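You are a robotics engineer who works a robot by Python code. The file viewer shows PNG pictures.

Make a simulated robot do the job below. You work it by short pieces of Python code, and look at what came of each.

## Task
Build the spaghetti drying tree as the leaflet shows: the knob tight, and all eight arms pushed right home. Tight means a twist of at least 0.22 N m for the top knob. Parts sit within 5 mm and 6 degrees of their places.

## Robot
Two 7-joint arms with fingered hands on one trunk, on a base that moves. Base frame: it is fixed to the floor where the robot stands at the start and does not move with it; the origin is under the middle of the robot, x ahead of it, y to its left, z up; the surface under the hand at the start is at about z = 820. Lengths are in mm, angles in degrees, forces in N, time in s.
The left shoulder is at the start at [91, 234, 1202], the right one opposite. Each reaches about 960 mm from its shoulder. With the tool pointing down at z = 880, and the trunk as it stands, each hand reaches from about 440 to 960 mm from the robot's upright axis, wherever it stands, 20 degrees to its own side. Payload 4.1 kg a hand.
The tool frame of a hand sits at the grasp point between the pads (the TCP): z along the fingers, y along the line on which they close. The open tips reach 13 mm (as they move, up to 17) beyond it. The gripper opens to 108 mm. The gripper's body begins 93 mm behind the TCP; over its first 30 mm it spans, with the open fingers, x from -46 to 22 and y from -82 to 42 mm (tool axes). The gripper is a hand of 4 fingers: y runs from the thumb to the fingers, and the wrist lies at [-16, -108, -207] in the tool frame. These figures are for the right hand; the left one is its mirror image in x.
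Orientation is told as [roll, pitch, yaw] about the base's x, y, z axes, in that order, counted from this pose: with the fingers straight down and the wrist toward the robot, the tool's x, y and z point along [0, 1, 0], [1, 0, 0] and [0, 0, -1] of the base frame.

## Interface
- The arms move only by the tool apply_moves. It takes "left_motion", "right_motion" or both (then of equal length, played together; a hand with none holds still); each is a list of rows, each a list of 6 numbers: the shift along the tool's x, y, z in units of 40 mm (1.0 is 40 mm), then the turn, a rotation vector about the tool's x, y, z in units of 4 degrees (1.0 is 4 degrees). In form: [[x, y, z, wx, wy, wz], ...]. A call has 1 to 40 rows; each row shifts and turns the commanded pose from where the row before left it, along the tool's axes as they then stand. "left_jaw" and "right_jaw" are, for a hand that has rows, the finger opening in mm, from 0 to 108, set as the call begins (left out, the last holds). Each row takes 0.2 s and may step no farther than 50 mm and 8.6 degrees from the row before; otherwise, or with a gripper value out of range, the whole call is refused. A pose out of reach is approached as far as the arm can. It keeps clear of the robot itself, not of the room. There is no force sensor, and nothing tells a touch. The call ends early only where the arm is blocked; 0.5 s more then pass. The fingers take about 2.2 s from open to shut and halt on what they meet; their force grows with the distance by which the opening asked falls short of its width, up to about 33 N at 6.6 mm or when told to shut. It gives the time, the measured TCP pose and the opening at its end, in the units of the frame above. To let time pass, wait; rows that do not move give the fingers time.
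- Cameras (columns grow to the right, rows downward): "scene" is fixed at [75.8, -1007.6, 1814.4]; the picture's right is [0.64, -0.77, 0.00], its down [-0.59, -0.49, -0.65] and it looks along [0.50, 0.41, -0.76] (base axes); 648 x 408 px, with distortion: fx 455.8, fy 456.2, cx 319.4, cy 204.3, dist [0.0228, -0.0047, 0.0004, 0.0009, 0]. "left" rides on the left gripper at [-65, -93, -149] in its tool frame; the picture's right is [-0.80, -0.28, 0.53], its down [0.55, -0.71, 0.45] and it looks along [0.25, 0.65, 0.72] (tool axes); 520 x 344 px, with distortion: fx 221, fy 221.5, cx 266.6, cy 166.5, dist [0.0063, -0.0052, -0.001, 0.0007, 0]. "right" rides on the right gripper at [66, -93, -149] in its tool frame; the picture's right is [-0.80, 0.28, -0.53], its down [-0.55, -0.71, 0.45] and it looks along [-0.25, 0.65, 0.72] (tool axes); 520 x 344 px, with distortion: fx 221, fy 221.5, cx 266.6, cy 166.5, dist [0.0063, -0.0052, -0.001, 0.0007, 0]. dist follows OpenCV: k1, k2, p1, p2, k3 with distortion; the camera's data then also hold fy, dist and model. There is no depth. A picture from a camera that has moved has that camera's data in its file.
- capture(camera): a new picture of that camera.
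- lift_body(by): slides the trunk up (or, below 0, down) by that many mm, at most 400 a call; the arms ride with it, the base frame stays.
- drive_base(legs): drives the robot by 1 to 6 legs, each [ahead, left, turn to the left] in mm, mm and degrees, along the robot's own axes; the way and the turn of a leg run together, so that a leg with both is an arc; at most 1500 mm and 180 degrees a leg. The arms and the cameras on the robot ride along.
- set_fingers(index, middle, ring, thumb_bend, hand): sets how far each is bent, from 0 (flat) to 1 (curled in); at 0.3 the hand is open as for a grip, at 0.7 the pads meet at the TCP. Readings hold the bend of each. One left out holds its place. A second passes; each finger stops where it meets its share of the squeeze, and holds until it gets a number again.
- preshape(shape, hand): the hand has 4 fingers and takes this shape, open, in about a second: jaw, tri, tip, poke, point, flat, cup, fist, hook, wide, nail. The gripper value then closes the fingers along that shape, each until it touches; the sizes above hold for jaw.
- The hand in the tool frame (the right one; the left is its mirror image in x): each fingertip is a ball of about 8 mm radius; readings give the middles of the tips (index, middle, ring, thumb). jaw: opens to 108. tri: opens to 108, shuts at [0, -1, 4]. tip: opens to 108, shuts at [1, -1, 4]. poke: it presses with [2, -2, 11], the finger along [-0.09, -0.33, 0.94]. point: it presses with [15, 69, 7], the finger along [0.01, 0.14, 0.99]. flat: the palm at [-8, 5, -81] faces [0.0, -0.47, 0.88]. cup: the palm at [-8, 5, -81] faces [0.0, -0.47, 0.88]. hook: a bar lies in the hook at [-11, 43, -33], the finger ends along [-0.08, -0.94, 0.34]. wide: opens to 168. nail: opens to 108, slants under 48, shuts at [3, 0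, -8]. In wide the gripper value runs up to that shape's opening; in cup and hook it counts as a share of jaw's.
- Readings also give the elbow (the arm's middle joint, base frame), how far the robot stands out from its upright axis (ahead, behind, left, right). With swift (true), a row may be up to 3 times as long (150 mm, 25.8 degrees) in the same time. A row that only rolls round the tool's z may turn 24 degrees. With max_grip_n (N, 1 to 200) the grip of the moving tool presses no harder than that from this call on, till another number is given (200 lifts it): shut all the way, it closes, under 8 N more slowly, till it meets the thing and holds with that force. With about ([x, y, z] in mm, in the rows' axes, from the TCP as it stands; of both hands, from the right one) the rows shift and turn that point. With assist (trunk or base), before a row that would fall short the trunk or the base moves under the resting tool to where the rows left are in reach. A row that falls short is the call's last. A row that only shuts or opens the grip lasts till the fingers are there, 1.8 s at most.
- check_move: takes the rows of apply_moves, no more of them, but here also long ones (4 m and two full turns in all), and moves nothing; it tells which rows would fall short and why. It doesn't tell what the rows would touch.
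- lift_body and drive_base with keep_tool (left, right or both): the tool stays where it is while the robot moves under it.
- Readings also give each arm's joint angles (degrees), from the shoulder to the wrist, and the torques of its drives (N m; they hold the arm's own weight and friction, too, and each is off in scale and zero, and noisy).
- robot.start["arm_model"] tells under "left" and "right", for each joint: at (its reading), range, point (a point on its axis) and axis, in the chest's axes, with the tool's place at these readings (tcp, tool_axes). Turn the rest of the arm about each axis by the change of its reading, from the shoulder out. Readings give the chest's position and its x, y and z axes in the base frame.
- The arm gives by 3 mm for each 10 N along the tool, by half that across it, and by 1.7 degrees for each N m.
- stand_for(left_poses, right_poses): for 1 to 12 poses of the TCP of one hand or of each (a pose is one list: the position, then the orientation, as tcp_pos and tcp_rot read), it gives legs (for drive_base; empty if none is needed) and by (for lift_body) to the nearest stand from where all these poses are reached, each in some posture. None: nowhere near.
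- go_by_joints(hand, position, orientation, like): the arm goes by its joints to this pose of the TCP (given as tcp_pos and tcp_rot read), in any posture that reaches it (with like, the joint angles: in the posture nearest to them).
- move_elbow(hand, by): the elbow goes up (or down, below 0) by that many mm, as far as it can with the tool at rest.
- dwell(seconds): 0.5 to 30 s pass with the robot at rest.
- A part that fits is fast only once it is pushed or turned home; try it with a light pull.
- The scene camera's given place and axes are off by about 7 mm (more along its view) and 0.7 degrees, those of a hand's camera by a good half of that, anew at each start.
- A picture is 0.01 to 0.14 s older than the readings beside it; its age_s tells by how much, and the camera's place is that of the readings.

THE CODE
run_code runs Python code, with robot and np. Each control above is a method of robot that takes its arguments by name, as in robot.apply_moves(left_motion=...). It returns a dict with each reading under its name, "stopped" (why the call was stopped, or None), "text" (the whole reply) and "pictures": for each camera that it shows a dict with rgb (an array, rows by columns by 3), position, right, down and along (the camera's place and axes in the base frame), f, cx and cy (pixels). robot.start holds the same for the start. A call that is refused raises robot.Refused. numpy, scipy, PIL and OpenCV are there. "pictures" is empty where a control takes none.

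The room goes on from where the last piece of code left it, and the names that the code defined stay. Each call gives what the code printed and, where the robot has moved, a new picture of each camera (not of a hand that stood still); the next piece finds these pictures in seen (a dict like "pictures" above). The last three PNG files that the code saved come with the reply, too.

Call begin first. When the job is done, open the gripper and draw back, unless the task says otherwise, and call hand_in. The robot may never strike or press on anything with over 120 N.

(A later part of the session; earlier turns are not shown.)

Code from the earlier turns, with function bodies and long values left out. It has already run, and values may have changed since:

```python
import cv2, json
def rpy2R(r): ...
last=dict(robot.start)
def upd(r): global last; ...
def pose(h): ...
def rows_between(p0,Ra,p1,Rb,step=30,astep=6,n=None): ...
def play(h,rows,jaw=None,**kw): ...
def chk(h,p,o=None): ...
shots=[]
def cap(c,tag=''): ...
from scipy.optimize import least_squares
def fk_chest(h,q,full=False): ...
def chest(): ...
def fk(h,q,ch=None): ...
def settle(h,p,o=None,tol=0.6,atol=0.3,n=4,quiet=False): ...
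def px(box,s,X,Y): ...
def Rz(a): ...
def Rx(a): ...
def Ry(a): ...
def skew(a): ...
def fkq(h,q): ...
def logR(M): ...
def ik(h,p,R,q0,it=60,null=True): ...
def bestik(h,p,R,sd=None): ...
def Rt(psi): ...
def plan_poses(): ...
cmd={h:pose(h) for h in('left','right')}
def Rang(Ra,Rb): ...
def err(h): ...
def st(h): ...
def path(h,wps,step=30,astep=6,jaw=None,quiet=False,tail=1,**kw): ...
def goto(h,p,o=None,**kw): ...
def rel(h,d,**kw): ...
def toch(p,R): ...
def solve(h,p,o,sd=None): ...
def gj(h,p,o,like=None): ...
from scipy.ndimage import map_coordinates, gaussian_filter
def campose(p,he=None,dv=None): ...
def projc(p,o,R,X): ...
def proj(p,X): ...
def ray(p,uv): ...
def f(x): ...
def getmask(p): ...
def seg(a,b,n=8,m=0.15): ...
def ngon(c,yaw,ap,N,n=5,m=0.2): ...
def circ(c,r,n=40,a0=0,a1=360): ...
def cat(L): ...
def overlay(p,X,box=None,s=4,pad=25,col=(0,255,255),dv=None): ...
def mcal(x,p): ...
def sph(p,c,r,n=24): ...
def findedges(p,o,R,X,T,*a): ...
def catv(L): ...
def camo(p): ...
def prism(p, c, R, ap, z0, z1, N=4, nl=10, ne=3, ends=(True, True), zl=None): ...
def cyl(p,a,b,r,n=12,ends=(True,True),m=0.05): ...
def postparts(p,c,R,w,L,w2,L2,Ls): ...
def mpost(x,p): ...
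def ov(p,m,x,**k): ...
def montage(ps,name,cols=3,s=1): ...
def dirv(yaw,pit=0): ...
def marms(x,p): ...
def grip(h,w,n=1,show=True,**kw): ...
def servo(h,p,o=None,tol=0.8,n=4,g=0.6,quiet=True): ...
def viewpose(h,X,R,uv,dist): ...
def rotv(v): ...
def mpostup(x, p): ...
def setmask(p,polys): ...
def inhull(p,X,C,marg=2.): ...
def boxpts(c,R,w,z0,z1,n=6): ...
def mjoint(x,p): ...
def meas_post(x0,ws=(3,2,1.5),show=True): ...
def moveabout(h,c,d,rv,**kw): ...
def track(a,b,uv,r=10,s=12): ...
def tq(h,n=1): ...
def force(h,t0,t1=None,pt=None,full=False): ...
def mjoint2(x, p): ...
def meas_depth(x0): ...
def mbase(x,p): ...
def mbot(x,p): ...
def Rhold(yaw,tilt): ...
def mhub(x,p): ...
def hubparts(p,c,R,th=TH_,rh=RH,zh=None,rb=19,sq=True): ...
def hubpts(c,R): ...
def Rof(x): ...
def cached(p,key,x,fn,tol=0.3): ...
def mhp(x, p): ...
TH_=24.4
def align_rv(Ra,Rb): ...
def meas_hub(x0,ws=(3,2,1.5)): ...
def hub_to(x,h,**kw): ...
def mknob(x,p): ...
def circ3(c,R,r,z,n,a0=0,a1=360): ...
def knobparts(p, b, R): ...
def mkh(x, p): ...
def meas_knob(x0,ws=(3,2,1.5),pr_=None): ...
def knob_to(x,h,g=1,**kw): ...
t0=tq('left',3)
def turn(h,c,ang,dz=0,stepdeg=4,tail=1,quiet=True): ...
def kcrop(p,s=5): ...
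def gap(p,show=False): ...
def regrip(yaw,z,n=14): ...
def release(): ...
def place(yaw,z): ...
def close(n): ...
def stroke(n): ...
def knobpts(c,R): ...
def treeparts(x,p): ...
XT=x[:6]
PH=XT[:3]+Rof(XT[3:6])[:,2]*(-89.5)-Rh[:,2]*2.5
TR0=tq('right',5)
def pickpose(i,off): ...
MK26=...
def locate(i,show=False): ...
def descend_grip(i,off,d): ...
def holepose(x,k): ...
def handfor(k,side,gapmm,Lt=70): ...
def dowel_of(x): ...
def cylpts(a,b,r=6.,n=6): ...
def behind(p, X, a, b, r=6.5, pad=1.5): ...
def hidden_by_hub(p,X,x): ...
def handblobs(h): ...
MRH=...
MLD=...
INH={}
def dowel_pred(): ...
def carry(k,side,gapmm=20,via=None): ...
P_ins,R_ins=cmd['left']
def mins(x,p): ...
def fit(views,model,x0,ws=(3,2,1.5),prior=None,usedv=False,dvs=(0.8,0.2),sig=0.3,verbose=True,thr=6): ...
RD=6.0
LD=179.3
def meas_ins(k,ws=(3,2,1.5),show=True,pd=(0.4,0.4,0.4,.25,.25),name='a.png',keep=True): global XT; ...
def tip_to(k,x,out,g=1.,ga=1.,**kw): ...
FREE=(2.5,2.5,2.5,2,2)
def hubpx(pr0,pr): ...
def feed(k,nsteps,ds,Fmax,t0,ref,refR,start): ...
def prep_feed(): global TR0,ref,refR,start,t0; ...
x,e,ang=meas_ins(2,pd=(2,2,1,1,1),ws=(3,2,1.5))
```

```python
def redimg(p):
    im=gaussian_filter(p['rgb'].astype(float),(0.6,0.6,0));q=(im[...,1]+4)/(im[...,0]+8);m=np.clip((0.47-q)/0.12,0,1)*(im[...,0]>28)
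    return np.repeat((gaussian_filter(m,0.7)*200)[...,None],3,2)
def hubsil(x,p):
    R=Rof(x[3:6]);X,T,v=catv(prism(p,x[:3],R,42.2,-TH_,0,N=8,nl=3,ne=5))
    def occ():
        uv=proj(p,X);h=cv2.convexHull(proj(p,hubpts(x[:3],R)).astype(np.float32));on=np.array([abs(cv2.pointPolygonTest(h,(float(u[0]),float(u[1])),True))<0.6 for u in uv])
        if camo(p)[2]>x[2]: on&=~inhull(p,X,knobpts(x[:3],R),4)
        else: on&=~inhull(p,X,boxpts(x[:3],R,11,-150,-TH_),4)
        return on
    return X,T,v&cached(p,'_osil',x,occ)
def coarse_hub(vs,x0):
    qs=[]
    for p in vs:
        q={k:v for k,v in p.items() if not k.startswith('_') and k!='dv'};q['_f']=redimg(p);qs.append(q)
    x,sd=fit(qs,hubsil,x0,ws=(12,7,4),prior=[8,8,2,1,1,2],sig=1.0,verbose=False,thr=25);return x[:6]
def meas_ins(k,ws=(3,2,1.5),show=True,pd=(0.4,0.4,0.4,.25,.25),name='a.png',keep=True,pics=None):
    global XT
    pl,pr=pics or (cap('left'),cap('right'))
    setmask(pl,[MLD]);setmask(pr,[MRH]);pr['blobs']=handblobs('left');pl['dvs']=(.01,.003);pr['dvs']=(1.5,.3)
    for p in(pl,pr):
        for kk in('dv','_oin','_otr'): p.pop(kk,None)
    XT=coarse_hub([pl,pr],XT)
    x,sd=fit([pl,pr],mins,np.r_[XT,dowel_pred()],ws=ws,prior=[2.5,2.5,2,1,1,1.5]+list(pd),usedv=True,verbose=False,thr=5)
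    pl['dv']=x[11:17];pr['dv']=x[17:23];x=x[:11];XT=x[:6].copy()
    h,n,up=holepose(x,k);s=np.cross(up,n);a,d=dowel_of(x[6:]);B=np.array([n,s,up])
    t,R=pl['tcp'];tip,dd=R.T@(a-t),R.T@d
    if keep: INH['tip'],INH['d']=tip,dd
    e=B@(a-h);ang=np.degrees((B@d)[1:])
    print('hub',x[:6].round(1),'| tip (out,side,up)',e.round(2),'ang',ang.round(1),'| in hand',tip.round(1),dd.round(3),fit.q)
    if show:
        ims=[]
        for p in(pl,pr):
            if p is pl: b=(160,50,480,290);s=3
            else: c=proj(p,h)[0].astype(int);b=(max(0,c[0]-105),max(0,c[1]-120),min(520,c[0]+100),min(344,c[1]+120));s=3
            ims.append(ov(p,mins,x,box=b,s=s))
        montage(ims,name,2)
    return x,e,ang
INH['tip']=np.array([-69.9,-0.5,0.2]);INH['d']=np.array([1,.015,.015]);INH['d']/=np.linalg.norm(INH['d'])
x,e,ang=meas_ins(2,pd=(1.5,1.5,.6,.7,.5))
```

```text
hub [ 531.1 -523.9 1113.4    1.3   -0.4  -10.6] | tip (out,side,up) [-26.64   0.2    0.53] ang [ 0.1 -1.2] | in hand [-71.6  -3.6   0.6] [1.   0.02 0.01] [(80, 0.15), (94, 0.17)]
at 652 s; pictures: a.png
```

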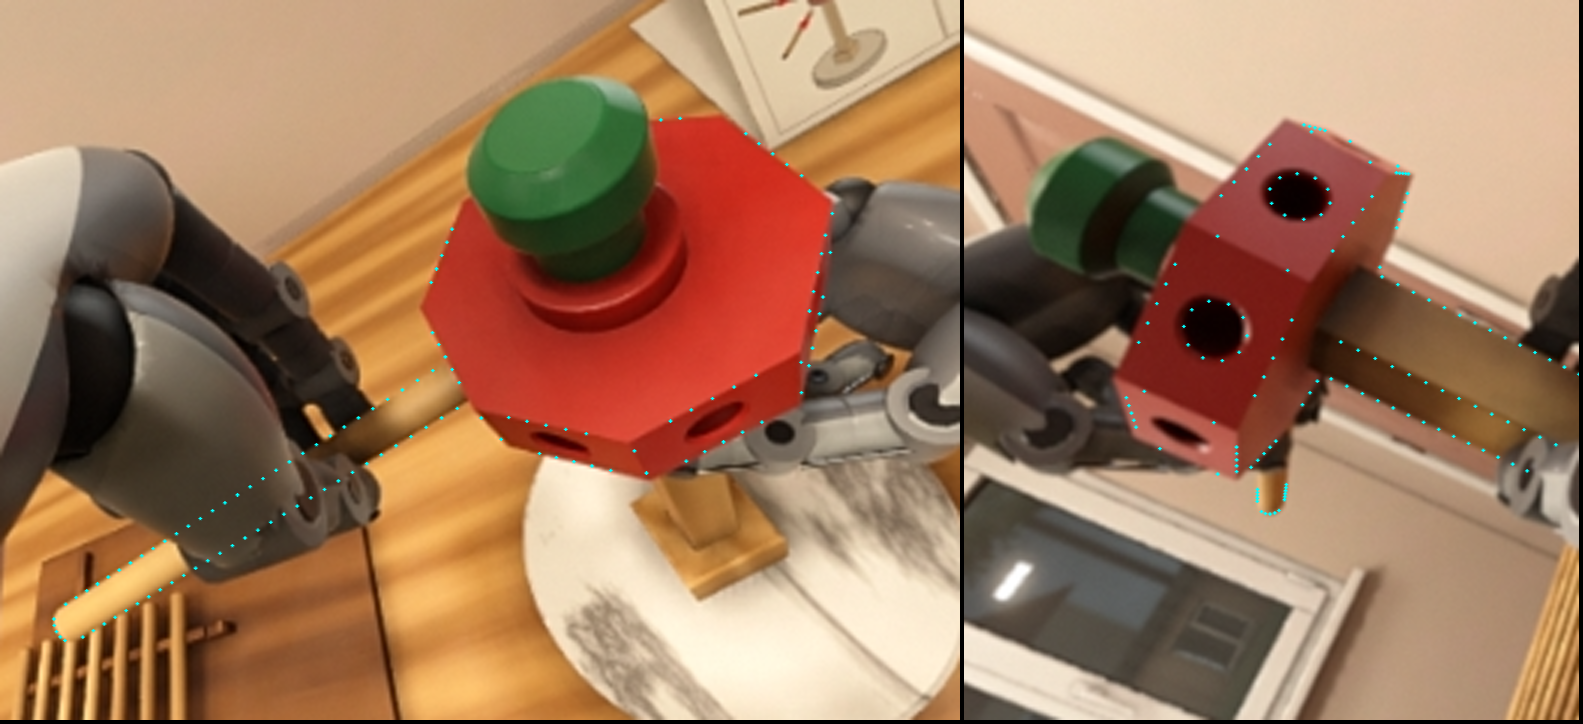

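```python
h,n,up=holepose(XT,2);B=np.array([n,np.cross(up,n),up])
def relmeas(k):
    x,e,ang=meas_ins(k,pd=(1.5,1.5,.6,.7,.5),show=False,keep=False);t,R=pose('left');print('    hub in tool',(R.T@(x[:3]-t)).round(1),'F',(B@force('left',t0,tq('left',3))).round(1));return x,e,ang
for i in range(3):
    rel('left',-n*2,step=1,tail=1,quiet=True);relmeas(2)
    if (B@force('left',t0))[0]<-18: break
for d in(5,5,3,2,2,2,2):
    rel('left',n*d,step=1.5,tail=1,quiet=True);x,e,ang=relmeas(2)
    if (B@force('left',t0))[0]>3: break
```

```text
hub [ 533.9 -524.3 1114.2    1.6    0.1  -10.3] | tip (out,side,up) [-33.17   3.3   -5.54] ang [-0.4 -1.2] | in hand [-71.8  -2.4   0.2] [1.   0.03 0.01] [(76, 0.17), (55, 0.28)]
    hub in tool [-81.1   0.7 -17.4] F [-5.4 -1.9 10.2]
hub [ 532.7 -525.6 1114.2    1.4   -0.3  -10.9] | tip (out,side,up) [-31.36   2.26  -6.36] ang [ 0.2 -0.8] | in hand [-71.6  -3.5  -0.2] [1.   0.03 0.  ] [(80, 0.17), (49, 0.23)]
    hub in tool [-82.7  -1.7 -18.6] F [-8.9  0.3 12.4]
hub [ 531.7 -524.6 1115.     1.7   -0.3  -11.3] | tip (out,side,up) [-35.48   1.3   -7.55] ang [ 0.  -1.6] | in hand [-71.5  -4.    0.8] [1.   0.04 0.01] [(74, 0.16), (89, 0.22)]
    hub in tool [-78.6  -3.  -18.8] F [-9.4 -0.7 11.7]
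hub [ 533.5 -525.  1114.9    1.5   -0.3  -11.4] | tip (out,side,up) [-35.56   1.45  -6.06] ang [ 2.1 -1.8] | in hand [-72.3  -2.   -0.3] [1.   0.   0.02] [(75, 0.17), (90, 0.22)]
    hub in tool [-79.3  -0.8 -18.4] F [-0.2 -1.1 17.6]
hub [ 532.4 -523.3 1117.7    1.1   -0.4  -11.1] | tip (out,side,up) [-32.34   0.86  -8.3 ] ang [ 0.9 -1.3] | in hand [-72.3  -2.6   0.4] [1.   0.02 0.01] [(70, 0.19), (55, 0.36)]
    hub in tool [-82.3  -2.2 -20. ] F [ 0.9 -1.3 14.9]
hub [ 531.  -520.9 1119.8    0.6   -0.4  -11.4] | tip (out,side,up) [-28.46  -0.49 -10.71] ang [ 0.7 -1.1] | in hand [-71.   -2.9   1.6] [1.   0.03 0.02] [(67, 0.18), (95, 0.25)]
    hub in tool [-84.7  -4.1 -21.3] F [ 2.8  1.6 17.9]
hub [ 531.6 -519.4 1119.2    0.4   -0.2  -11.9] | tip (out,side,up) [-28.16   2.41 -12.11] ang [ 0.8 -0.3] | in hand [-70.8  -3.8   0.9] [1.   0.04 0.01] [(74, 0.2), (92, 0.22)]
    hub in tool [-84.9  -2.1 -23.5] F [ 3.4  0.4 15.2]
at 661 s; pictures: scene, right, left
```

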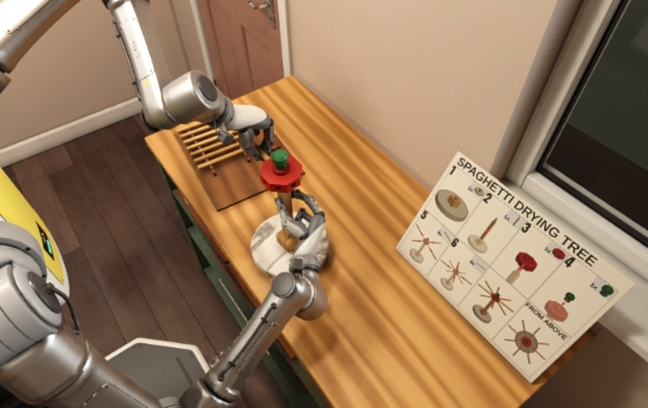

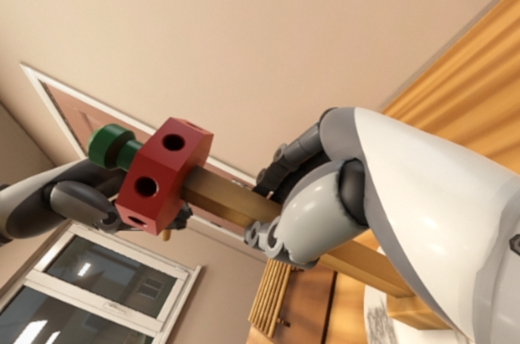

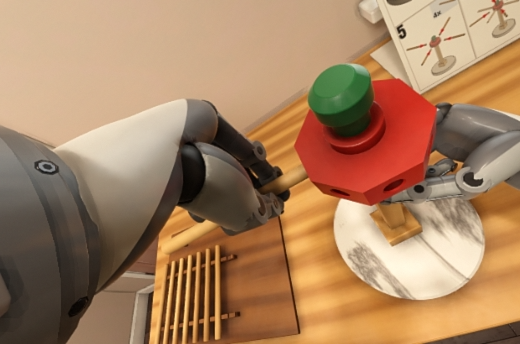

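```python
st('left');st('right');print(last['left_fingertips'],force('right',TR0))
pa,pb=cap('left'),cap('right')
grip('left',34,2);st('left');st('right');print(B@force('left',t0,tq('left',3)),force('right',TR0))
pl,pr=cap('left'),cap('right');montage([pa,pb,pl,pr],'a.png',2,1.5)
```

```text
left pos [547.1, -435.6, 1096.7] rot [0.7, 0.0, -9.1] err [-1.4 -1.3 -7.1] [ 0.2 -0.   0.5] w 0.3 q [ 108   39 -105  127   59  -74  124] t 661.0
right pos [533.5, -522.5, 1029.5] rot [102.4, 0.0, -10.1] err [-0.3 -0.9  5.3] [ 0.4 -0.1  0.2] w 13.7 q [  5  18  -5 110 100 -43  30] t 661.0
[[-12.1, 4.4, 3.0], [7.3, -0.1, 1.5], [27.5, -4.3, -70.6], [-2.1, -3.5, 1.0]] [  0.65   2.21 -13.65]
left w 34.9 tips [[-8.6, 24.4, 3.8], [8.7, 23.8, 4.6], [27.1, -7.4, -59.6], [2.2, -25.7, 3.0]] bend [0.57, 0.57, 0.95, 0.56]
left pos [548.4, -433.8, 1101.6] rot [0.5, 0.0, -9.3] err [-0.1  0.5 -2.2] [ 0.  -0.   0.3] w 34.9 q [ 109   39 -105  127   59  -74  124] t 663.1
right pos [533.6, -522.5, 1024.5] rot [102.1, 0.2, -10.0] err [-0.2 -0.9  0.3] [0.1 0.2 0.3] w 13.6 q [  5  18  -5 110 100 -44  30] t 663.1
[-0.21 -0.96 -0.49] [-1.25 -0.43 -0.42]
at 663 s; pictures: scene, right, left, a.png
```

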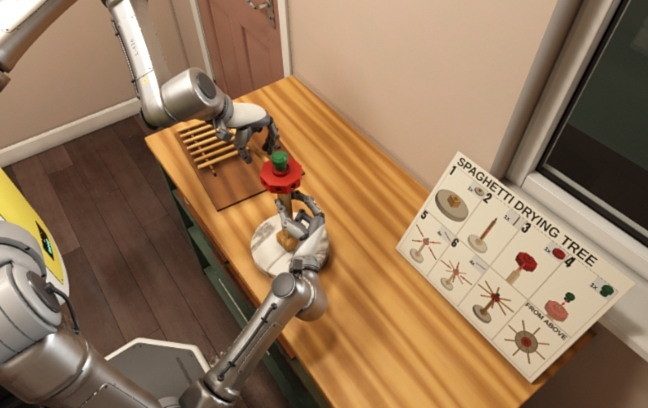

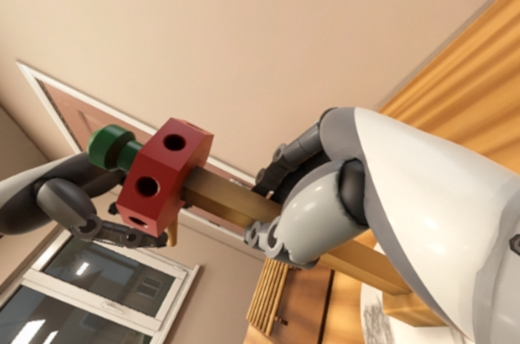

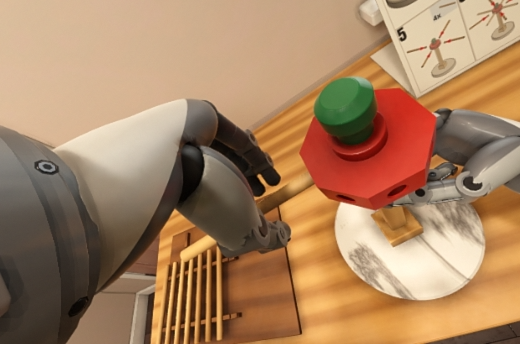

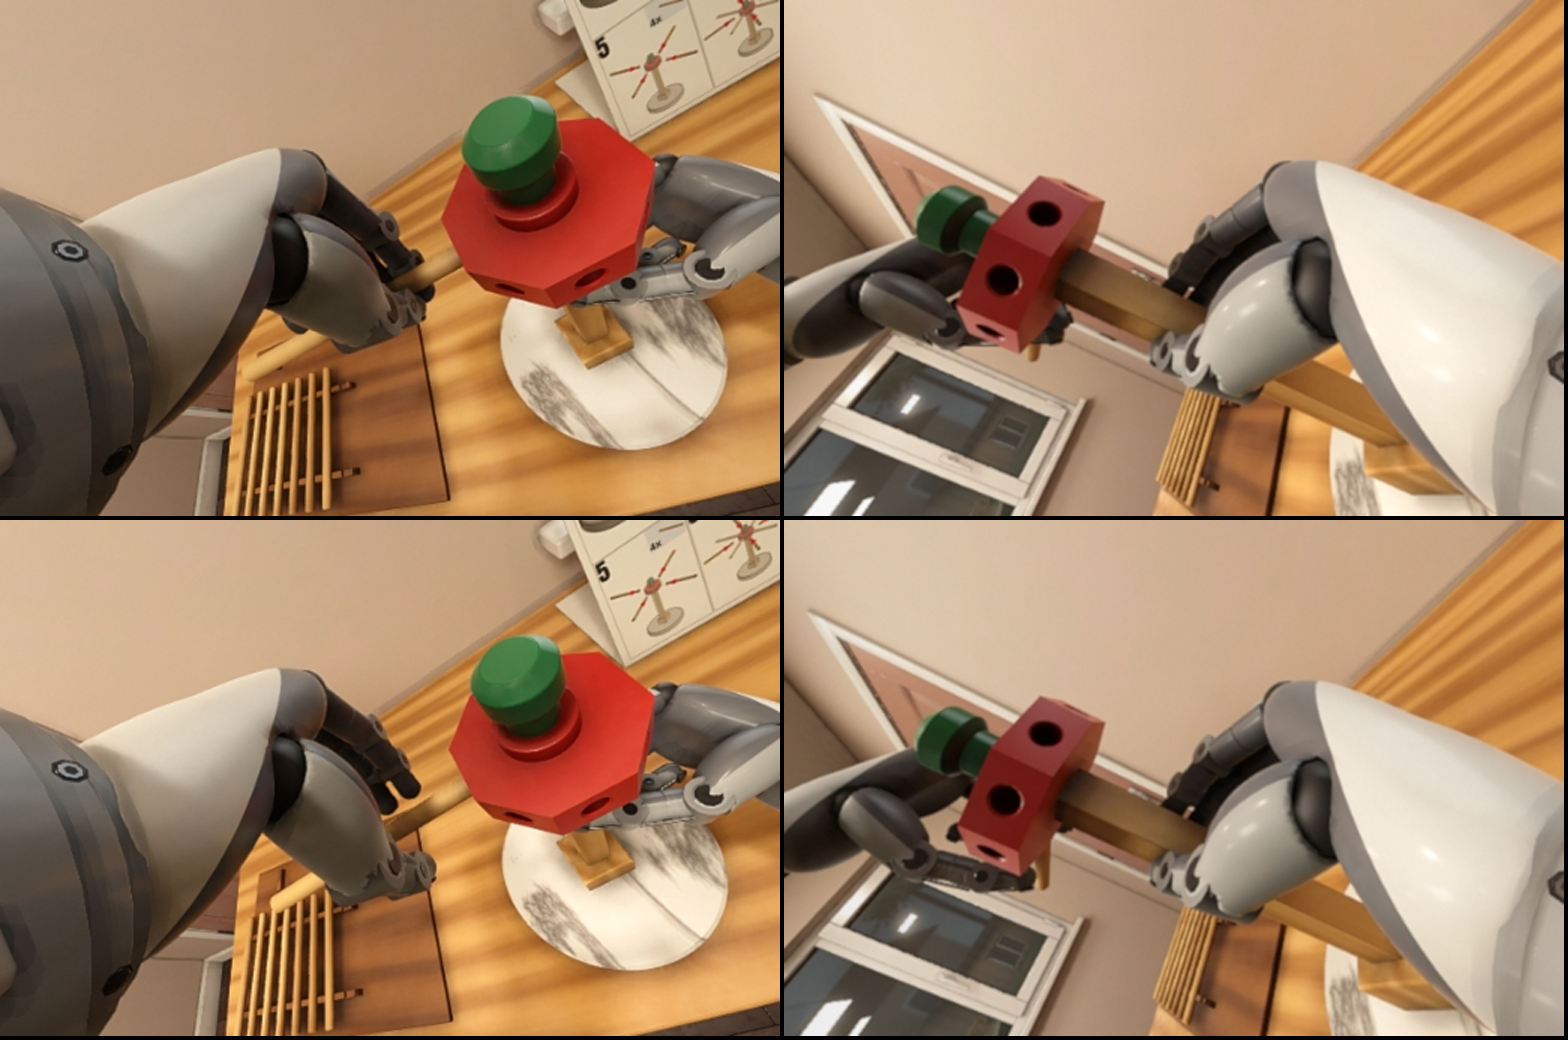

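```python
rel('left',[0,0,40],step=8,tail=1)
def armends(x,k,q):
    h,n,up=holepose(x,k);s=np.cross(up,n);d=n+np.radians(q[1])*s+np.radians(q[2])*up;d/=np.linalg.norm(d);return h,h+d*(LD-q[0]),d
def mtree(x,p):
    ks=p['ks'];X,T,v=treeparts(x[:6],p);L=[];segs=[]
    for j,k in enumerate(ks):
        h,e,d=armends(x,k,x[6+3*j:9+3*j]);L.append(catv(cyl(p,h+d*3,e,RD,24,ends=(False,True),m=0.02)));segs.append((h,e))
    def occ():
        vh=np.ones(len(X),bool)
        for a,b in segs: vh&=~behind(p,X,a,b)
        out=[vh]
        for j,l in enumerate(L):
            vd=~hidden_by_hub(p,l[0],x)
            for i,(a,b) in enumerate(segs):
                if i!=j: vd&=~behind(p,l[0],a,b)
            out.append(vd)
        vv=np.concatenate(out);XX=np.vstack([X]+[l[0] for l in L])
        for A,B_,r in p.get('blobs',[]): vv&=~behind(p,XX,A,B_,r)
        return vv
    XX,TT,vv=catv([(X,T,v)]+L);return XX,TT,vv&cached(p,'_otree',x,occ)
ARM={}
def meas_tree(ks,pics=None,ws=(4,3,2,1.5),show=True,lm=None,name='a.png'):
    global XT
    if pics is None:
        pl,pr=cap('left'),cap('right');pr['blobs']=handblobs('left');pics=[pl,pr]
    for p in pics:
        if 'mask' not in p: setmask(p,[(lm or MK26) if p['cam']=='left' else MRH])
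        p['ks']=ks;p['dvs']=(.01,.003) if p is pics[0] else (1.5,.3)
        for kk in('dv','_otree','_otr'): p.pop(kk,None)
    XT=coarse_hub(pics,XT);x0=np.r_[XT,np.ravel([ARM.get(k,[25.5,0,-1]) for k in ks])];n=len(x0)
    x,sd=fit(pics,mtree,x0,ws=ws,prior=[2.5,2.5,2,1,1,1.5]+[4,2,2]*len(ks),usedv=True,verbose=False,thr=5)
    for j,p in enumerate(pics): p['dv']=x[n+6*j:][:6]
    XT=x[:6].copy();print('hub',XT.round(1),fit.q)
    for j,k in enumerate(ks): ARM[k]=x[6+3*j:9+3*j];print('  arm',k,'depth, side deg, up deg',ARM[k].round(1),'sd',sd[6+3*j:9+3*j].round(1))
    if show: montage([ov(p,mtree,x[:n],s=3 if len(ks)<3 else 2) for p in pics],name,2)
    return x[:n]
h,n,up=holepose(XT,2)
goto('left',viewpose('left',h+n*55,[0,0,-11],(385,200),260)[0],[0,0,-11],step=15,tail=2);grip('left',26,1)
x=meas_tree([2])
```

```text
left pos [548.9, -434.0, 1144.0] rot [0.5, 0.1, -9.3] err [0.4 0.3 0.2] [0.  0.1 0.3] w 34.7 q [ 112   41 -102  128   65  -74  120] t 664.8
left pos [581.7, -346.5, 1198.0] rot [0.4, 0.0, -10.9] err [ 0.7 -1.5 -1.6] [ 0.4 -0.1  0.1] w 34.7 q [ 115   58 -102  132   68  -71  107] t 667.3
left w 24.1 tips [[-10.2, 20.4, 3.8], [8.9, 20.6, 4.5], [27.1, -7.4, -59.6], [-0.1, -20.9, 3.7]] bend [0.61, 0.61, 0.95, 0.62]
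hub [ 532.1 -519.1 1113.4   -0.4   -0.2  -11.2] [(82, 0.26), (98, 0.2)]
  arm 2 depth, side deg, up deg [27.5  0.9  2.9] sd [0.5 0.2 0.2]
at 668 s; pictures: scene, left, a.png
```

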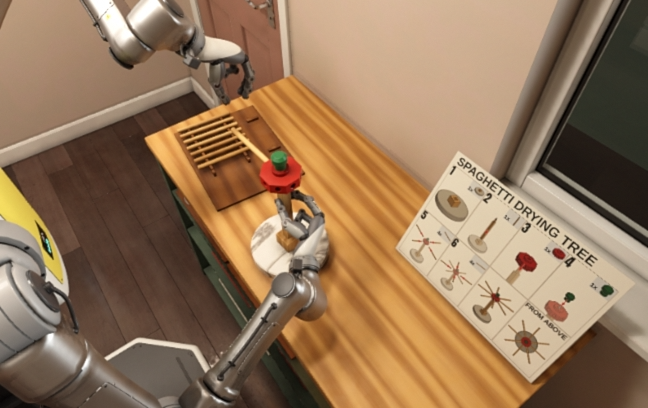

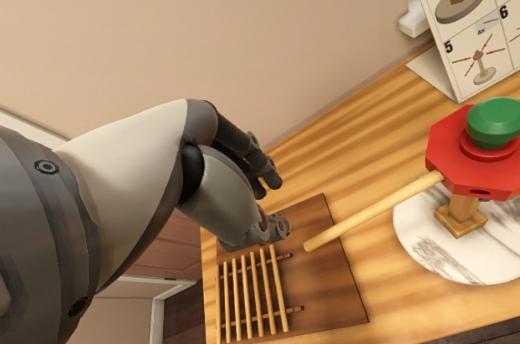

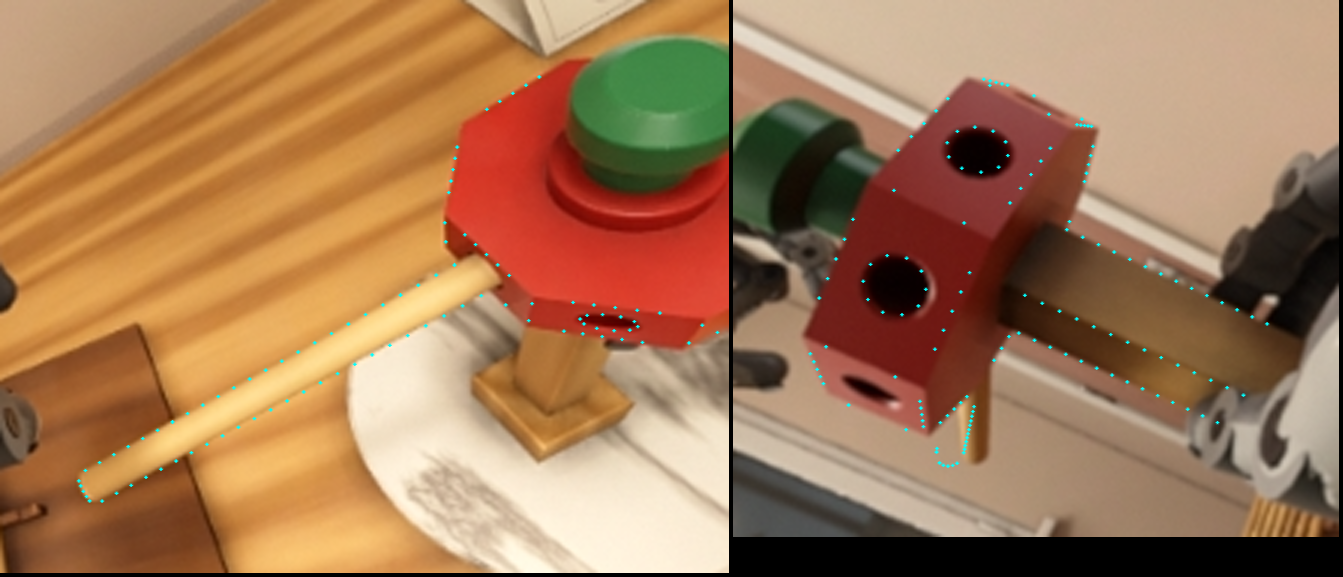

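```python
pA,pR=shots[-2:]
goto('left',viewpose('left',h+n*60,[0,0,-75],(400,150),250)[0],[0,0,-75],step=20,tail=2)
pB=cap('left')
ARM[2]=np.array([25,0,-2.]);x=meas_tree([2],pics=[pA,pB,pR],ws=(2.5,2,1.5))
```

```text
left pos [666.5, -377.1, 1172.2] rot [0.0, 0.0, -74.9] err [0.6 0.4 0.6] [0.  0.  0.1] w 24.1 q [104  58 -95 105 106 -38   4] t 671.5
hub [ 531.9 -519.1 1113.6   -0.5   -0.2  -11.4] [(83, 0.3), (117, 0.2), (109, 0.14)]
  arm 2 depth, side deg, up deg [24.2 -0.2 -1.1] sd [0.2 0.1 0.2]
at 672 s; pictures: scene, left, a.png
```

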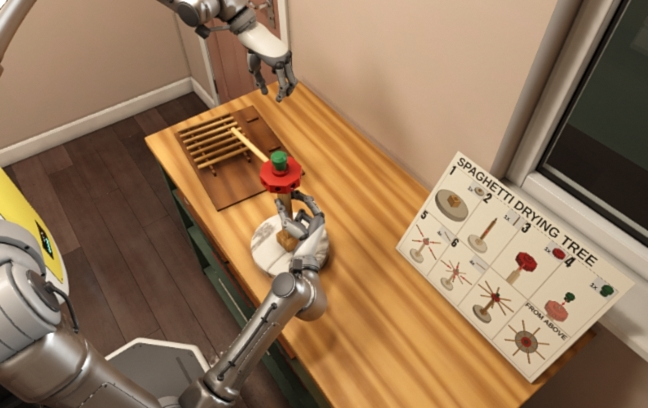

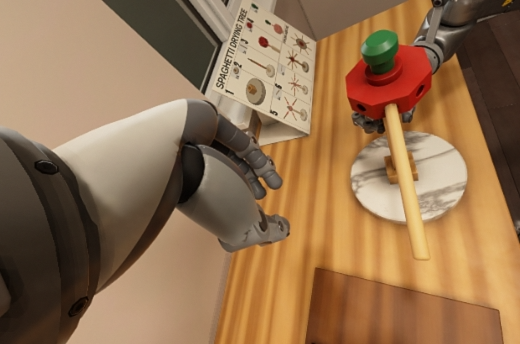

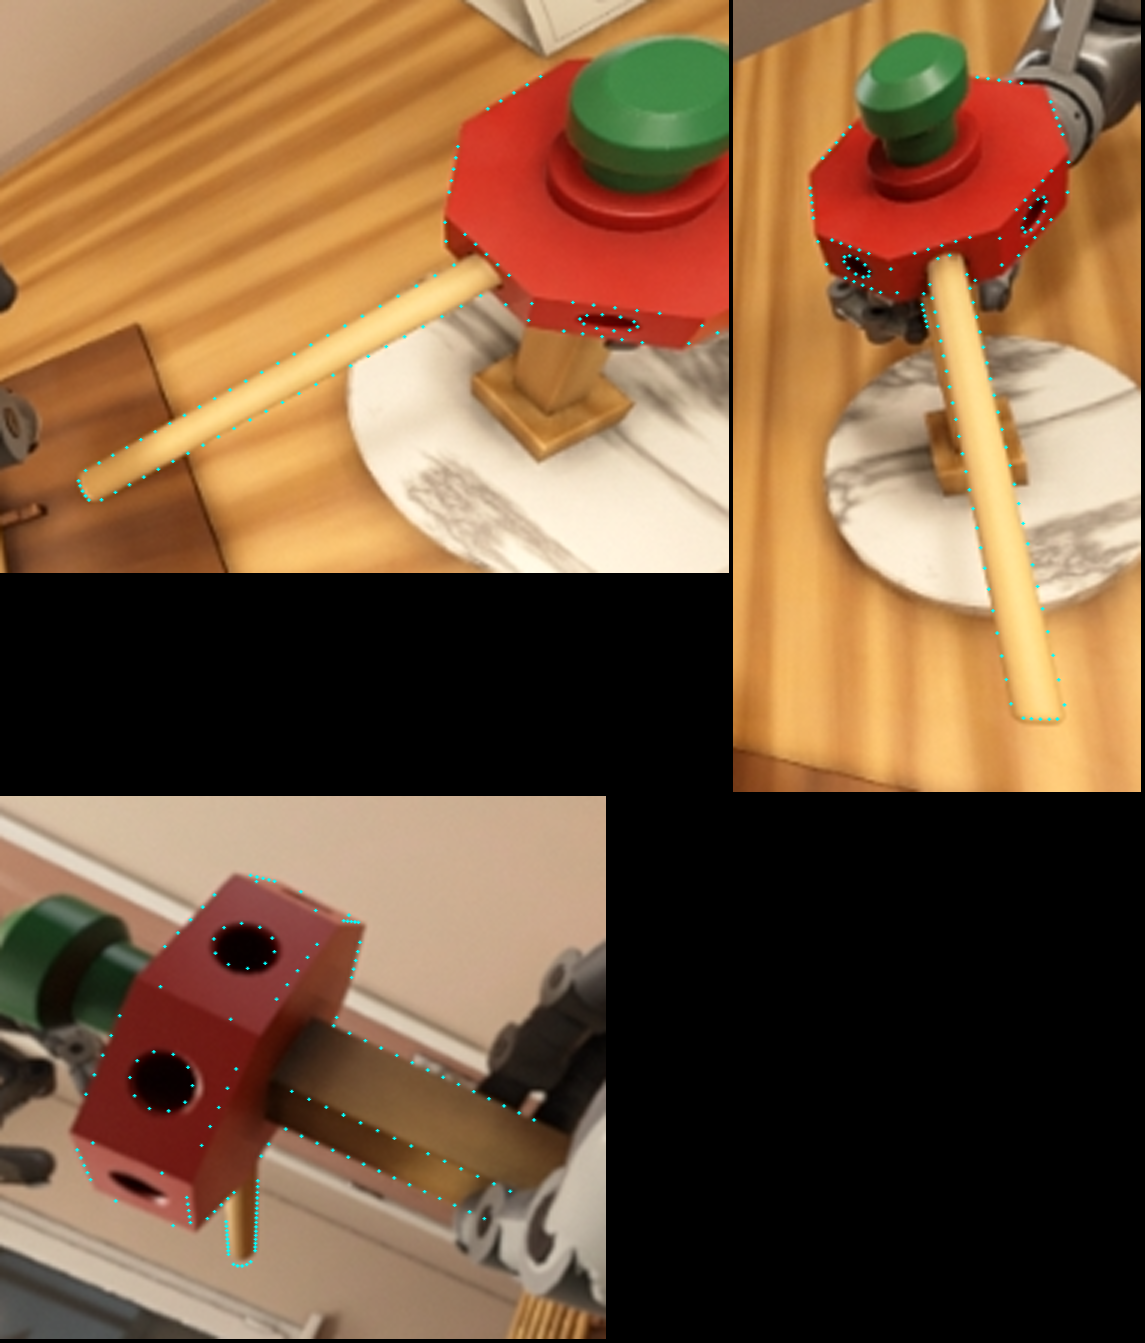

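```python
def armgrip_pose(k,r,side):
    h,e,d=armends(XT,k,ARM[k]);yaw=np.degrees(np.arctan2(d[1],d[0]))-90*side;return h+d*r+[0,0,3.3],rpy2R([0,0,yaw])
P,R=armgrip_pose(2,50,1)
path('left',[(P+[0,0,60],R),(P+[0,0,15],R)],step=15,astep=5,tail=1);e=err('left')[0]
goto('left',P-0.7*e,step=4,tail=2);print(R.T@(pose('left')[0]-P))
INH['tip']=np.array([-50-24.2,0,3.3]);INH['d']=np.array([1.,0,0])
def inhand_from_world(k):
    h,e,d=armends(XT,k,ARM[k]);t,R=pose('left');INH['tip']=R.T@(h-d*ARM[k][0]-t);INH['d']=R.T@d
inhand_from_world(2);x,e,ang=meas_ins(2,pd=(1,1,1,.5,.5),show=False)
t0=tq('left',4);TR0=tq('right',4);h,n,up=holepose(XT,2);B=np.array([n,np.cross(up,n),up])
grip('left',13,1,max_grip_n=8);grip('left',0,3,max_grip_n=10);print(B@force('left',t0,tq('left',3)))
for i in range(4):
    rel('left',n*1.5,step=.75,tail=1,quiet=True);x,e,ang=relmeas(2)
    if (B@force('left',t0))[0]>4: break
```

```text
left pos [550.7, -429.8, 1117.7] rot [-0.1, 0.0, -11.8] err [ 0.3 -0.9 -0.3] [-0.1  0.  -0.1] w 24.1 q [ 110   42 -105  128   59  -72  121] t 675.4
left pos [550.1, -428.5, 1100.9] rot [-0.1, 0.0, -11.8] err [-0.1 -0.3 -2.4] [-0.1  0.  -0.1] w 24.1 q [ 108   41 -106  128   57  -72  122] t 677.1
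[ 0.3  -0.38  2.14]
hub [ 531.9 -520.  1114.5   -0.4    0.1  -11.2] | tip (out,side,up) [-25.87  -0.27  -0.05] ang [-0.6 -0.9] | in hand [-77.    1.   -1.1] [ 1.   -0.    0.02] [(78, 0.19), (97, 0.24)]
left w 13.4 tips [[-10.0, 13.7, 4.9], [9.1, 14.3, 3.4], [27.1, -7.4, -59.6], [0.1, -14.8, 3.2]] bend [0.65, 0.65, 0.95, 0.65]
left w 4.2 tips [[-8.9, 7.7, 3.9], [8.8, 8.1, 2.5], [27.1, -4.7, -70.9], [-1.1, -8.1, 2.3]] bend [0.7, 0.7, 1.0, 0.68]
[0.11 0.24 4.2 ]
hub [ 532.  -520.8 1115.7    0.6   -0.6  -11.1] | tip (out,side,up) [-23.95  -2.19  -1.05] ang [ 0.5 -2. ] | in hand [-76.    3.2  -1.6] [ 1.   -0.02  0.02] [(68, 0.16), (91, 0.19)]
    hub in tool [-94.5   1.1 -14.6] F [ 1.1 -0.4  4.9]
hub [ 530.3 -517.6 1115.1    0.9   -0.6  -10.7] | tip (out,side,up) [-26.73  -1.96  -0.57] ang [-0.4 -2.8] | in hand [-77.5   2.2  -1.2] [ 1.   -0.01  0.03] [(66, 0.14), (64, 0.31)]
    hub in tool [-93.2   0.4 -13.7] F [2.  0.5 6. ]
hub [ 530.8 -517.6 1115.8   -0.    -0.6  -10.7] | tip (out,side,up) [-24.66  -1.08  -1.38] ang [-1.8 -1.3] | in hand [-77.2   0.9  -1.1] [1.   0.01 0.02] [(70, 0.2), (97, 0.31)]
    hub in tool [-94.8   0.1 -14.6] F [3.2 0.2 4.5]
hub [ 532.  -515.3 1115.7    0.2   -0.5  -10.6] | tip (out,side,up) [-25.43  -2.74  -2.38] ang [-0.3 -1.9] | in hand [-76.7   2.6  -1.4] [ 1.   -0.02  0.02] [(69, 0.2), (92, 0.19)]
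    hub in tool [-93.6   0.1 -15.8] F [4.5 0.7 5.8]
at 685 s; pictures: scene, left
```

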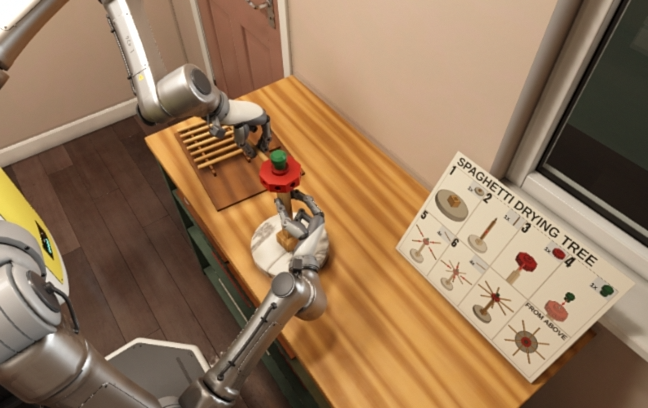

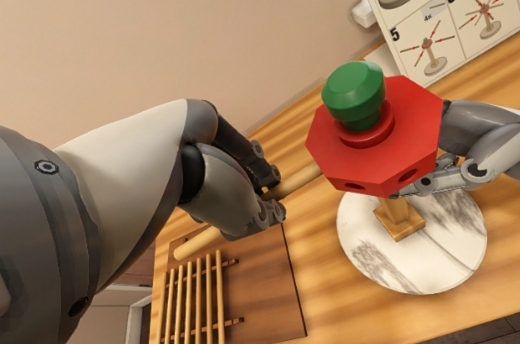

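```python
rel('left',-n*5,step=2,tail=1,quiet=True);grip('left',24,2,show=False)
def hub_in_tool():
    global XT
    x,e,ang=meas_ins(2,pd=(1.5,1.5,2,.7,.5),show=False);t,R=pose('left');return R.T@(x[:3]-t)
for i in range(3):
    inhand_from_world(2);v=hub_in_tool();print(v)
    if abs(v[2]+8.3)<0.9 and abs(v[1])<1: break
    R=pose('left')[1];rel('left',0.8*(R[:,2]*(v[2]+8.3)+R[:,1]*v[1]),step=2,tail=2,quiet=True)
t0=tq('left',4)
grip('left',13,1,max_grip_n=6);grip('left',0,3,max_grip_n=8);print(B@force('left',t0,tq('left',3)))
for i in range(4):
    rel('left',n*1.5,step=.75,tail=1,quiet=True);x,e,ang=relmeas(2)
    if (B@force('left',t0))[0]>4: break
print(last['left_fingertips'])
```

```text
hub [ 532.2 -518.6 1114.8    0.5   -0.5  -10.9] | tip (out,side,up) [-20.53   0.37  -0.34] ang [-0.4 -1.4] | in hand [-69.6  -0.7   1.1] [ 1.   -0.01  0.01] [(74, 0.17), (99, 0.2)]
[-91.41  -0.06 -11.13]
hub [ 530.5 -518.5 1114.5    0.3   -0.5  -10.9] | tip (out,side,up) [-27.1   -0.23  -1.08] ang [-0.4 -1. ] | in hand [-76.1  -0.7   2.4] [ 1.   -0.01  0.01] [(76, 0.17), (102, 0.17)]
[-91.27  -0.78 -10.72]
hub [ 531.  -520.2 1113.6    0.5   -0.5  -10.5] | tip (out,side,up) [-21.16   0.49  -0.12] ang [-0.9 -1.3] | in hand [-72.9  -1.1   3.7] [ 1.   -0.01  0.01] [(74, 0.19), (100, 0.2)]
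[-94.02  -0.24  -8.42]
left w 13.6 tips [[-10.3, 13.2, 4.6], [9.0, 13.4, 3.8], [26.7, -7.0, -60.6], [0.3, -14.4, 3.8]] bend [0.66, 0.66, 0.96, 0.64]
left w 7.3 tips [[-10.0, 11.1, 3.9], [8.5, 10.4, 3.8], [27.2, -7.1, -66.5], [0.4, -11.8, 2.9]] bend [0.67, 0.67, 1.0, 0.67]
[-0.38 -0.7  -0.35]
hub [ 531.5 -519.3 1114.6    0.3   -0.5  -10.9] | tip (out,side,up) [-24.67   0.62   0.95] ang [ 0.6 -1.4] | in hand [-76.3   1.    3.5] [ 1.   -0.03  0.01] [(74, 0.19), (102, 0.16)]
    hub in tool [-93.9   1.8  -7.6] F [ 0.2 -0.6 -0.4]
hub [ 530.1 -518.3 1112.9    0.9   -1.   -10.6] | tip (out,side,up) [-21.63   1.73   1.9 ] ang [-0.  -1.8] | in hand [-74.4  -2.4   3.6] [ 1.   -0.02  0.01] [(73, 0.19), (67, 0.21)]
    hub in tool [-95.1  -0.4  -6.4] F [0.2 0.  0.3]
hub [ 532.  -517.7 1114.     0.4   -0.8  -10.7] | tip (out,side,up) [-23.87   1.26   1.75] ang [ 0.6 -1.3] | in hand [-77.   -0.4   3.3] [ 1.   -0.03  0.01] [(82, 0.17), (66, 0.26)]
    hub in tool [-95.4   1.1  -7. ] F [-0.2  0.1 -0. ]
hub [ 531.7 -519.9 1115.     0.3   -0.5  -10.9] | tip (out,side,up) [-18.17   0.12  -0.31] ang [ 0.5 -1. ] | in hand [-74.7   1.6   2.9] [ 1.   -0.03  0.01] [(78, 0.15), (102, 0.16)]
    hub in tool [-98.9   2.   -9.4] F [0.4 0.2 1. ]
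[[-10.0, 11.1, 3.9], [8.5, 10.4, 3.8], [27.4, -5.9, -70.2], [0.4, -11.8, 2.9]]
at 698 s; pictures: scene, left
```

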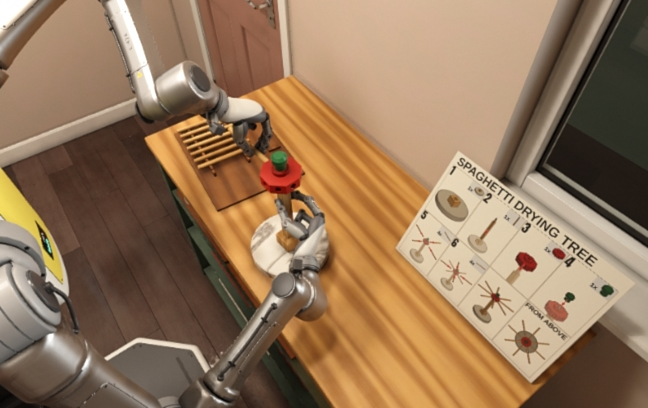

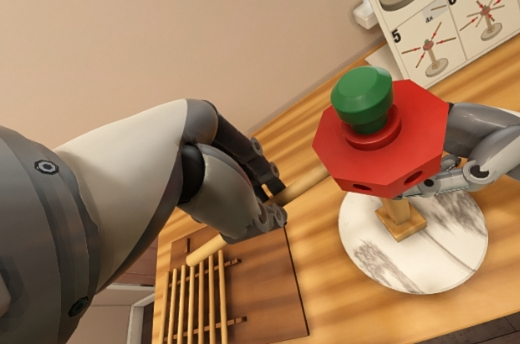

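```python
def move2(dl,dr,n=2,tail=1):
    a={}
    for hnd,d in(('left',dl),('right',dr)):
        p,R=cmd[hnd];a[hnd+'_motion']=rows_between(p,R,p+d,R,n=n)+[[0.]*6]*tail;cmd[hnd]=(p+d,R)
    r=upd(robot.apply_moves(**a))
    if r.get('stopped'):
        for hnd in cmd: cmd[hnd]=pose(hnd)
    return r
grip('left',0,2,max_grip_n=26)
def state(k,sfx=''):
    x,e,ang=meas_ins_q(k);t,R=pose('left');F=B@force('left',t0,tq('left',3));FR=B@force('right',TR0,np.array(last['right_joint torques']))
    v=R.T@(holepose(x,k)[0]-t);tp=R.T@(x[6:9]-t)
    print('F',F.round(1),'FR',FR.round(1),'hole in tool',v.round(1),'tip',tp.round(1),'depth %.1f'%-e[0],'hub',x[:5].round(1),'w',last['left_grip_width'],sfx);return F,v,tp
import io,contextlib
def meas_ins_q(k,**kw):
    with contextlib.redirect_stdout(io.StringIO()): return meas_ins(k,pd=(1.,1.,1,.5,.5),show=False,**kw)
rel('left',-n*4,step=1,tail=1,quiet=True);state(2)
for i in range(16):
    F=B@force('left',t0)
    move2(-n*1.3,n*(0.8 if F[0]<-2 else 0));F,v,tp=state(2)
    if F[0]<-24 or abs(F[2])>7: break
```

```text
left w 6.6 tips [[-9.3, 10.5, 4.3], [10.8, 9.5, 4.0], [27.4, -5.9, -70.2], [-0.8, -10.9, 3.1]] bend [0.68, 0.69, 1.0, 0.67]
F [-0.6 -1.9 -1.5] FR [0.2 0.2 0.7] hole in tool [-52.5  -0.1   3.5] tip [-74.3  -0.4   2.5] depth 21.7 hub [ 530.5 -519.2 1114.3    0.8   -1. ] w 7.0 
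F [-0.4 -2.1 -0.8] FR [0.5 0.8 0.6] hole in tool [-51.    2.6   3.8] tip [-74.6   1.5   1.5] depth 23.5 hub [ 532.6 -518.8 1113.9    0.6   -0.5] w 7.5 
F [-0.3 -0.8  1. ] FR [1.3 0.2 0.4] hole in tool [-48.7   0.8   2.7] tip [-74.6   0.9   1.4] depth 25.9 hub [ 532.2 -519.3 1114.5    1.2   -1. ] w 7.4 
F [-1.4 -1.7 -0.1] FR [ 2.3  0.2 -0. ] hole in tool [-47.9   1.3   1.6] tip [-73.6   1.2   1. ] depth 25.6 hub [ 532.1 -519.8 1115.4    0.9   -0.5] w 7.2 
F [-2.6 -1.1 -0.5] FR [ 3.2 -0.  -0.4] hole in tool [-48.5   0.9   2.6] tip [-75.    0.4   1.3] depth 26.4 hub [ 531.5 -520.8 1114.8    0.7   -0.6] w 6.0 
F [-5.4  0.  -1.7] FR [6.9 0.4 0.6] hole in tool [-49.6   0.3   4.4] tip [-76.6  -0.3   2.8] depth 27.0 hub [ 532.3 -521.5 1113.8    0.9   -0.4] w 6.0 
F [-5.9  0.3 -1.7] FR [ 8.6 -1.2 -0.8] hole in tool [-51.5  -0.5   4.2] tip [-78.9  -0.9   2.6] depth 27.4 hub [ 531.  -523.4 1113.5    1.5   -0.8] w 7.2 
F [-7.3  0.8 -1.1] FR [10.3 -2.2 -1.2] hole in tool [-51.3  -0.2   4.2] tip [-79.9  -1.1   2. ] depth 28.5 hub [ 530.7 -523.5 1113.6    1.6   -1. ] w 6.6 
F [-10.1  -1.1  -3.5] FR [13.3 -1.5 -1.6] hole in tool [-49.3  -1.1   1.6] tip [-80.1  -1.2   1.3] depth 30.8 hub [ 530.2 -523.7 1114.6    1.4   -0.6] w 6.7 
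F [-11.4   1.4  -1.5] FR [15.8 -3.3 -2.2] hole in tool [-48.2  -0.5   1.9] tip [-80.   -0.7   1.1] depth 31.8 hub [ 531.  -523.3 1114.3    1.6   -0.6] w 6.7 
F [-13.2   1.9  -1.1] FR [17.8 -4.  -2.4] hole in tool [-49.1  -0.7   3.9] tip [-78.2  -1.4   1.9] depth 28.9 hub [ 529.4 -523.9 1115.     1.7   -0.9] w 6.7 
F [-16.3   0.7  -3.6] FR [21.  -3.2 -2.6] hole in tool [-49.4   0.8   3.6] tip [-77.9  -0.    1.8] depth 28.5 hub [ 530.9 -524.9 1115.1    1.6   -0.7] w 6.8 
F [-19.4   0.6  -4.3] FR [22.5 -3.2 -2.5] hole in tool [-48.4   0.1   2.5] tip [-77.   -0.1   1.7] depth 28.6 hub [ 530.5 -524.6 1114.7    1.6   -0.9] w 5.8 
F [-20.9   1.4  -3.6] FR [23.7 -4.5 -0.5] hole in tool [-48.6  -0.6   2.2] tip [-76.6  -0.8   1.6] depth 28.0 hub [ 531.3 -524.9 1114.7    1.7   -0.6] w 5.7 
F [-21.3   0.6  -4.1] FR [25.  -4.  -2.8] hole in tool [-47.6  -2.1   2.4] tip [-75.7  -2.1   2.1] depth 28.0 hub [ 529.2 -524.6 1114.7    1.6   -0.7] w 5.7 
F [-21.5   0.4  -2.8] FR [27.4 -4.2 -3.5] hole in tool [-44.6  -2.2   3.2] tip [-73.5  -2.5   2.4] depth 28.9 hub [ 530.2 -523.2 1113.7    1.6   -0.6] w 5.7 
F [-21.7   0.4  -2.5] FR [28.2 -4.2 -3.7] hole in tool [-42.4  -0.1   4.1] tip [-73.4  -2.6   2.4] depth 30.9 hub [ 531.2 -523.3 1113.6    1.9   -1.1] w 5.7
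at 718 s; pictures: scene, left
```

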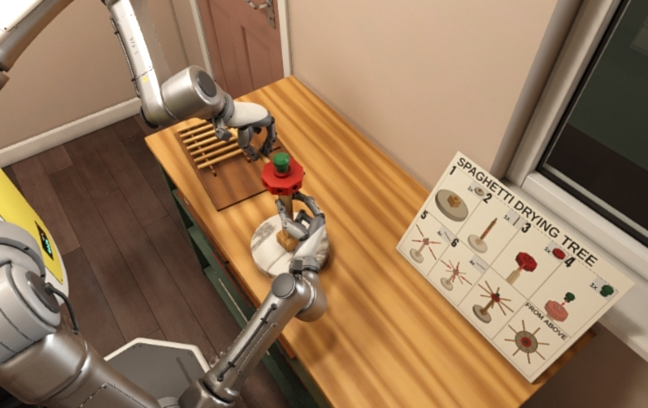

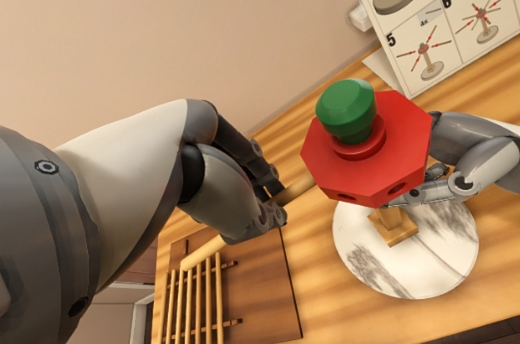

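```python
for i in range(8):
    F=B@force('left',t0)
    if F[0]>-1.5: break
    move2(n*(2.2 if F[0]<-6 else 1),-n*(1.9 if F[0]<-6 else 0.8));F,v,tp=state(2)
print(cmd['right'][0],PH)
grip('left',0,2,max_grip_n=10)
for i in range(4):
    rel('left',n*1.3,step=.7,tail=1,quiet=True);F,v,tp=state(2)
    if F[0]>4: break
```

```text
F [-15.7   0.8  -1.9] FR [21.8 -4.  -0.8] hole in tool [-44.8  -0.6   1.1] tip [-73.   -0.6   0.4] depth 28.2 hub [ 530.  -524.5 1115.6    1.5   -0.6] w 5.7 
F [-12.6   1.3  -0.8] FR [18.9 -5.1 -2.6] hole in tool [-45.4  -1.5   2.2] tip [-73.1  -1.6   1.4] depth 27.8 hub [ 530.4 -523.3 1114.7    1.2   -0.7] w 5.8 
F [-9.8  0.5 -0.3] FR [14.6 -3.9 -2.3] hole in tool [-45.2  -0.5   3.2] tip [-73.2  -1.1   1.6] depth 28.0 hub [ 530.6 -523.  1114.2    1.2   -0.7] w 5.8 
F [-6.5  0.3 -0.5] FR [ 9.6 -2.3 -0. ] hole in tool [-44.8  -1.4   1.8] tip [-72.2  -1.6   1.5] depth 27.4 hub [ 529.9 -519.6 1114.2    0.9   -0.7] w 5.8 
F [-2.5  0.5  0.8] FR [ 3.7 -2.2 -0.8] hole in tool [-44.9  -0.8   4.3] tip [-73.8  -2.1   1.3] depth 28.8 hub [ 530.3 -520.2 1113.3    0.8   -0.9] w 5.8 
F [0.6 0.5 1.7] FR [-0.2 -0.9 -1.2] hole in tool [-45.1  -2.3   4.1] tip [-74.3  -3.4   1.3] depth 29.1 hub [ 530.4 -519.2 1113.4    0.6   -0.8] w 6.1 
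[ 533.68 -522.27 1024.18] [ 533.4  -521.93 1024.74]
left w 6.9 tips [[-9.1, 11.4, 4.2], [9.0, 10.1, 3.3], [27.4, -5.9, -70.2], [-0.4, -11.8, 3.3]] bend [0.68, 0.68, 1.0, 0.67]
F [ 0.2 -0.7 -0.6] FR [ 0.2 -0.  -1.7] hole in tool [-48.2  -0.2   3.6] tip [-73.3  -1.3   1.2] depth 25.1 hub [ 531.4 -520.  1115.1    0.6   -0.6] w 6.8 
F [ 0.3 -1.2 -0.5] FR [ 0.1 -0.1 -1.6] hole in tool [-49.5  -1.5   4.2] tip [-74.   -2.7   1.6] depth 24.4 hub [ 530.3 -521.1 1113.9    1.3   -1.1] w 6.8 
F [-0.1 -1.2  0.2] FR [-0.4  0.  -1.7] hole in tool [-49.4  -1.4   4.4] tip [-73.8  -2.2   1.1] depth 24.3 hub [ 530.3 -521.1 1114.     1.3   -1.1] w 7.4 
F [ 0.3 -0.4  0.4] FR [-0.3  0.1 -1.5] hole in tool [-50.6  -1.7   3.3] tip [-72.9  -3.1   0.8] depth 22.2 hub [ 530.5 -520.2 1113.4    1.4   -1.2] w 7.4
at 730 s; pictures: scene, left
```

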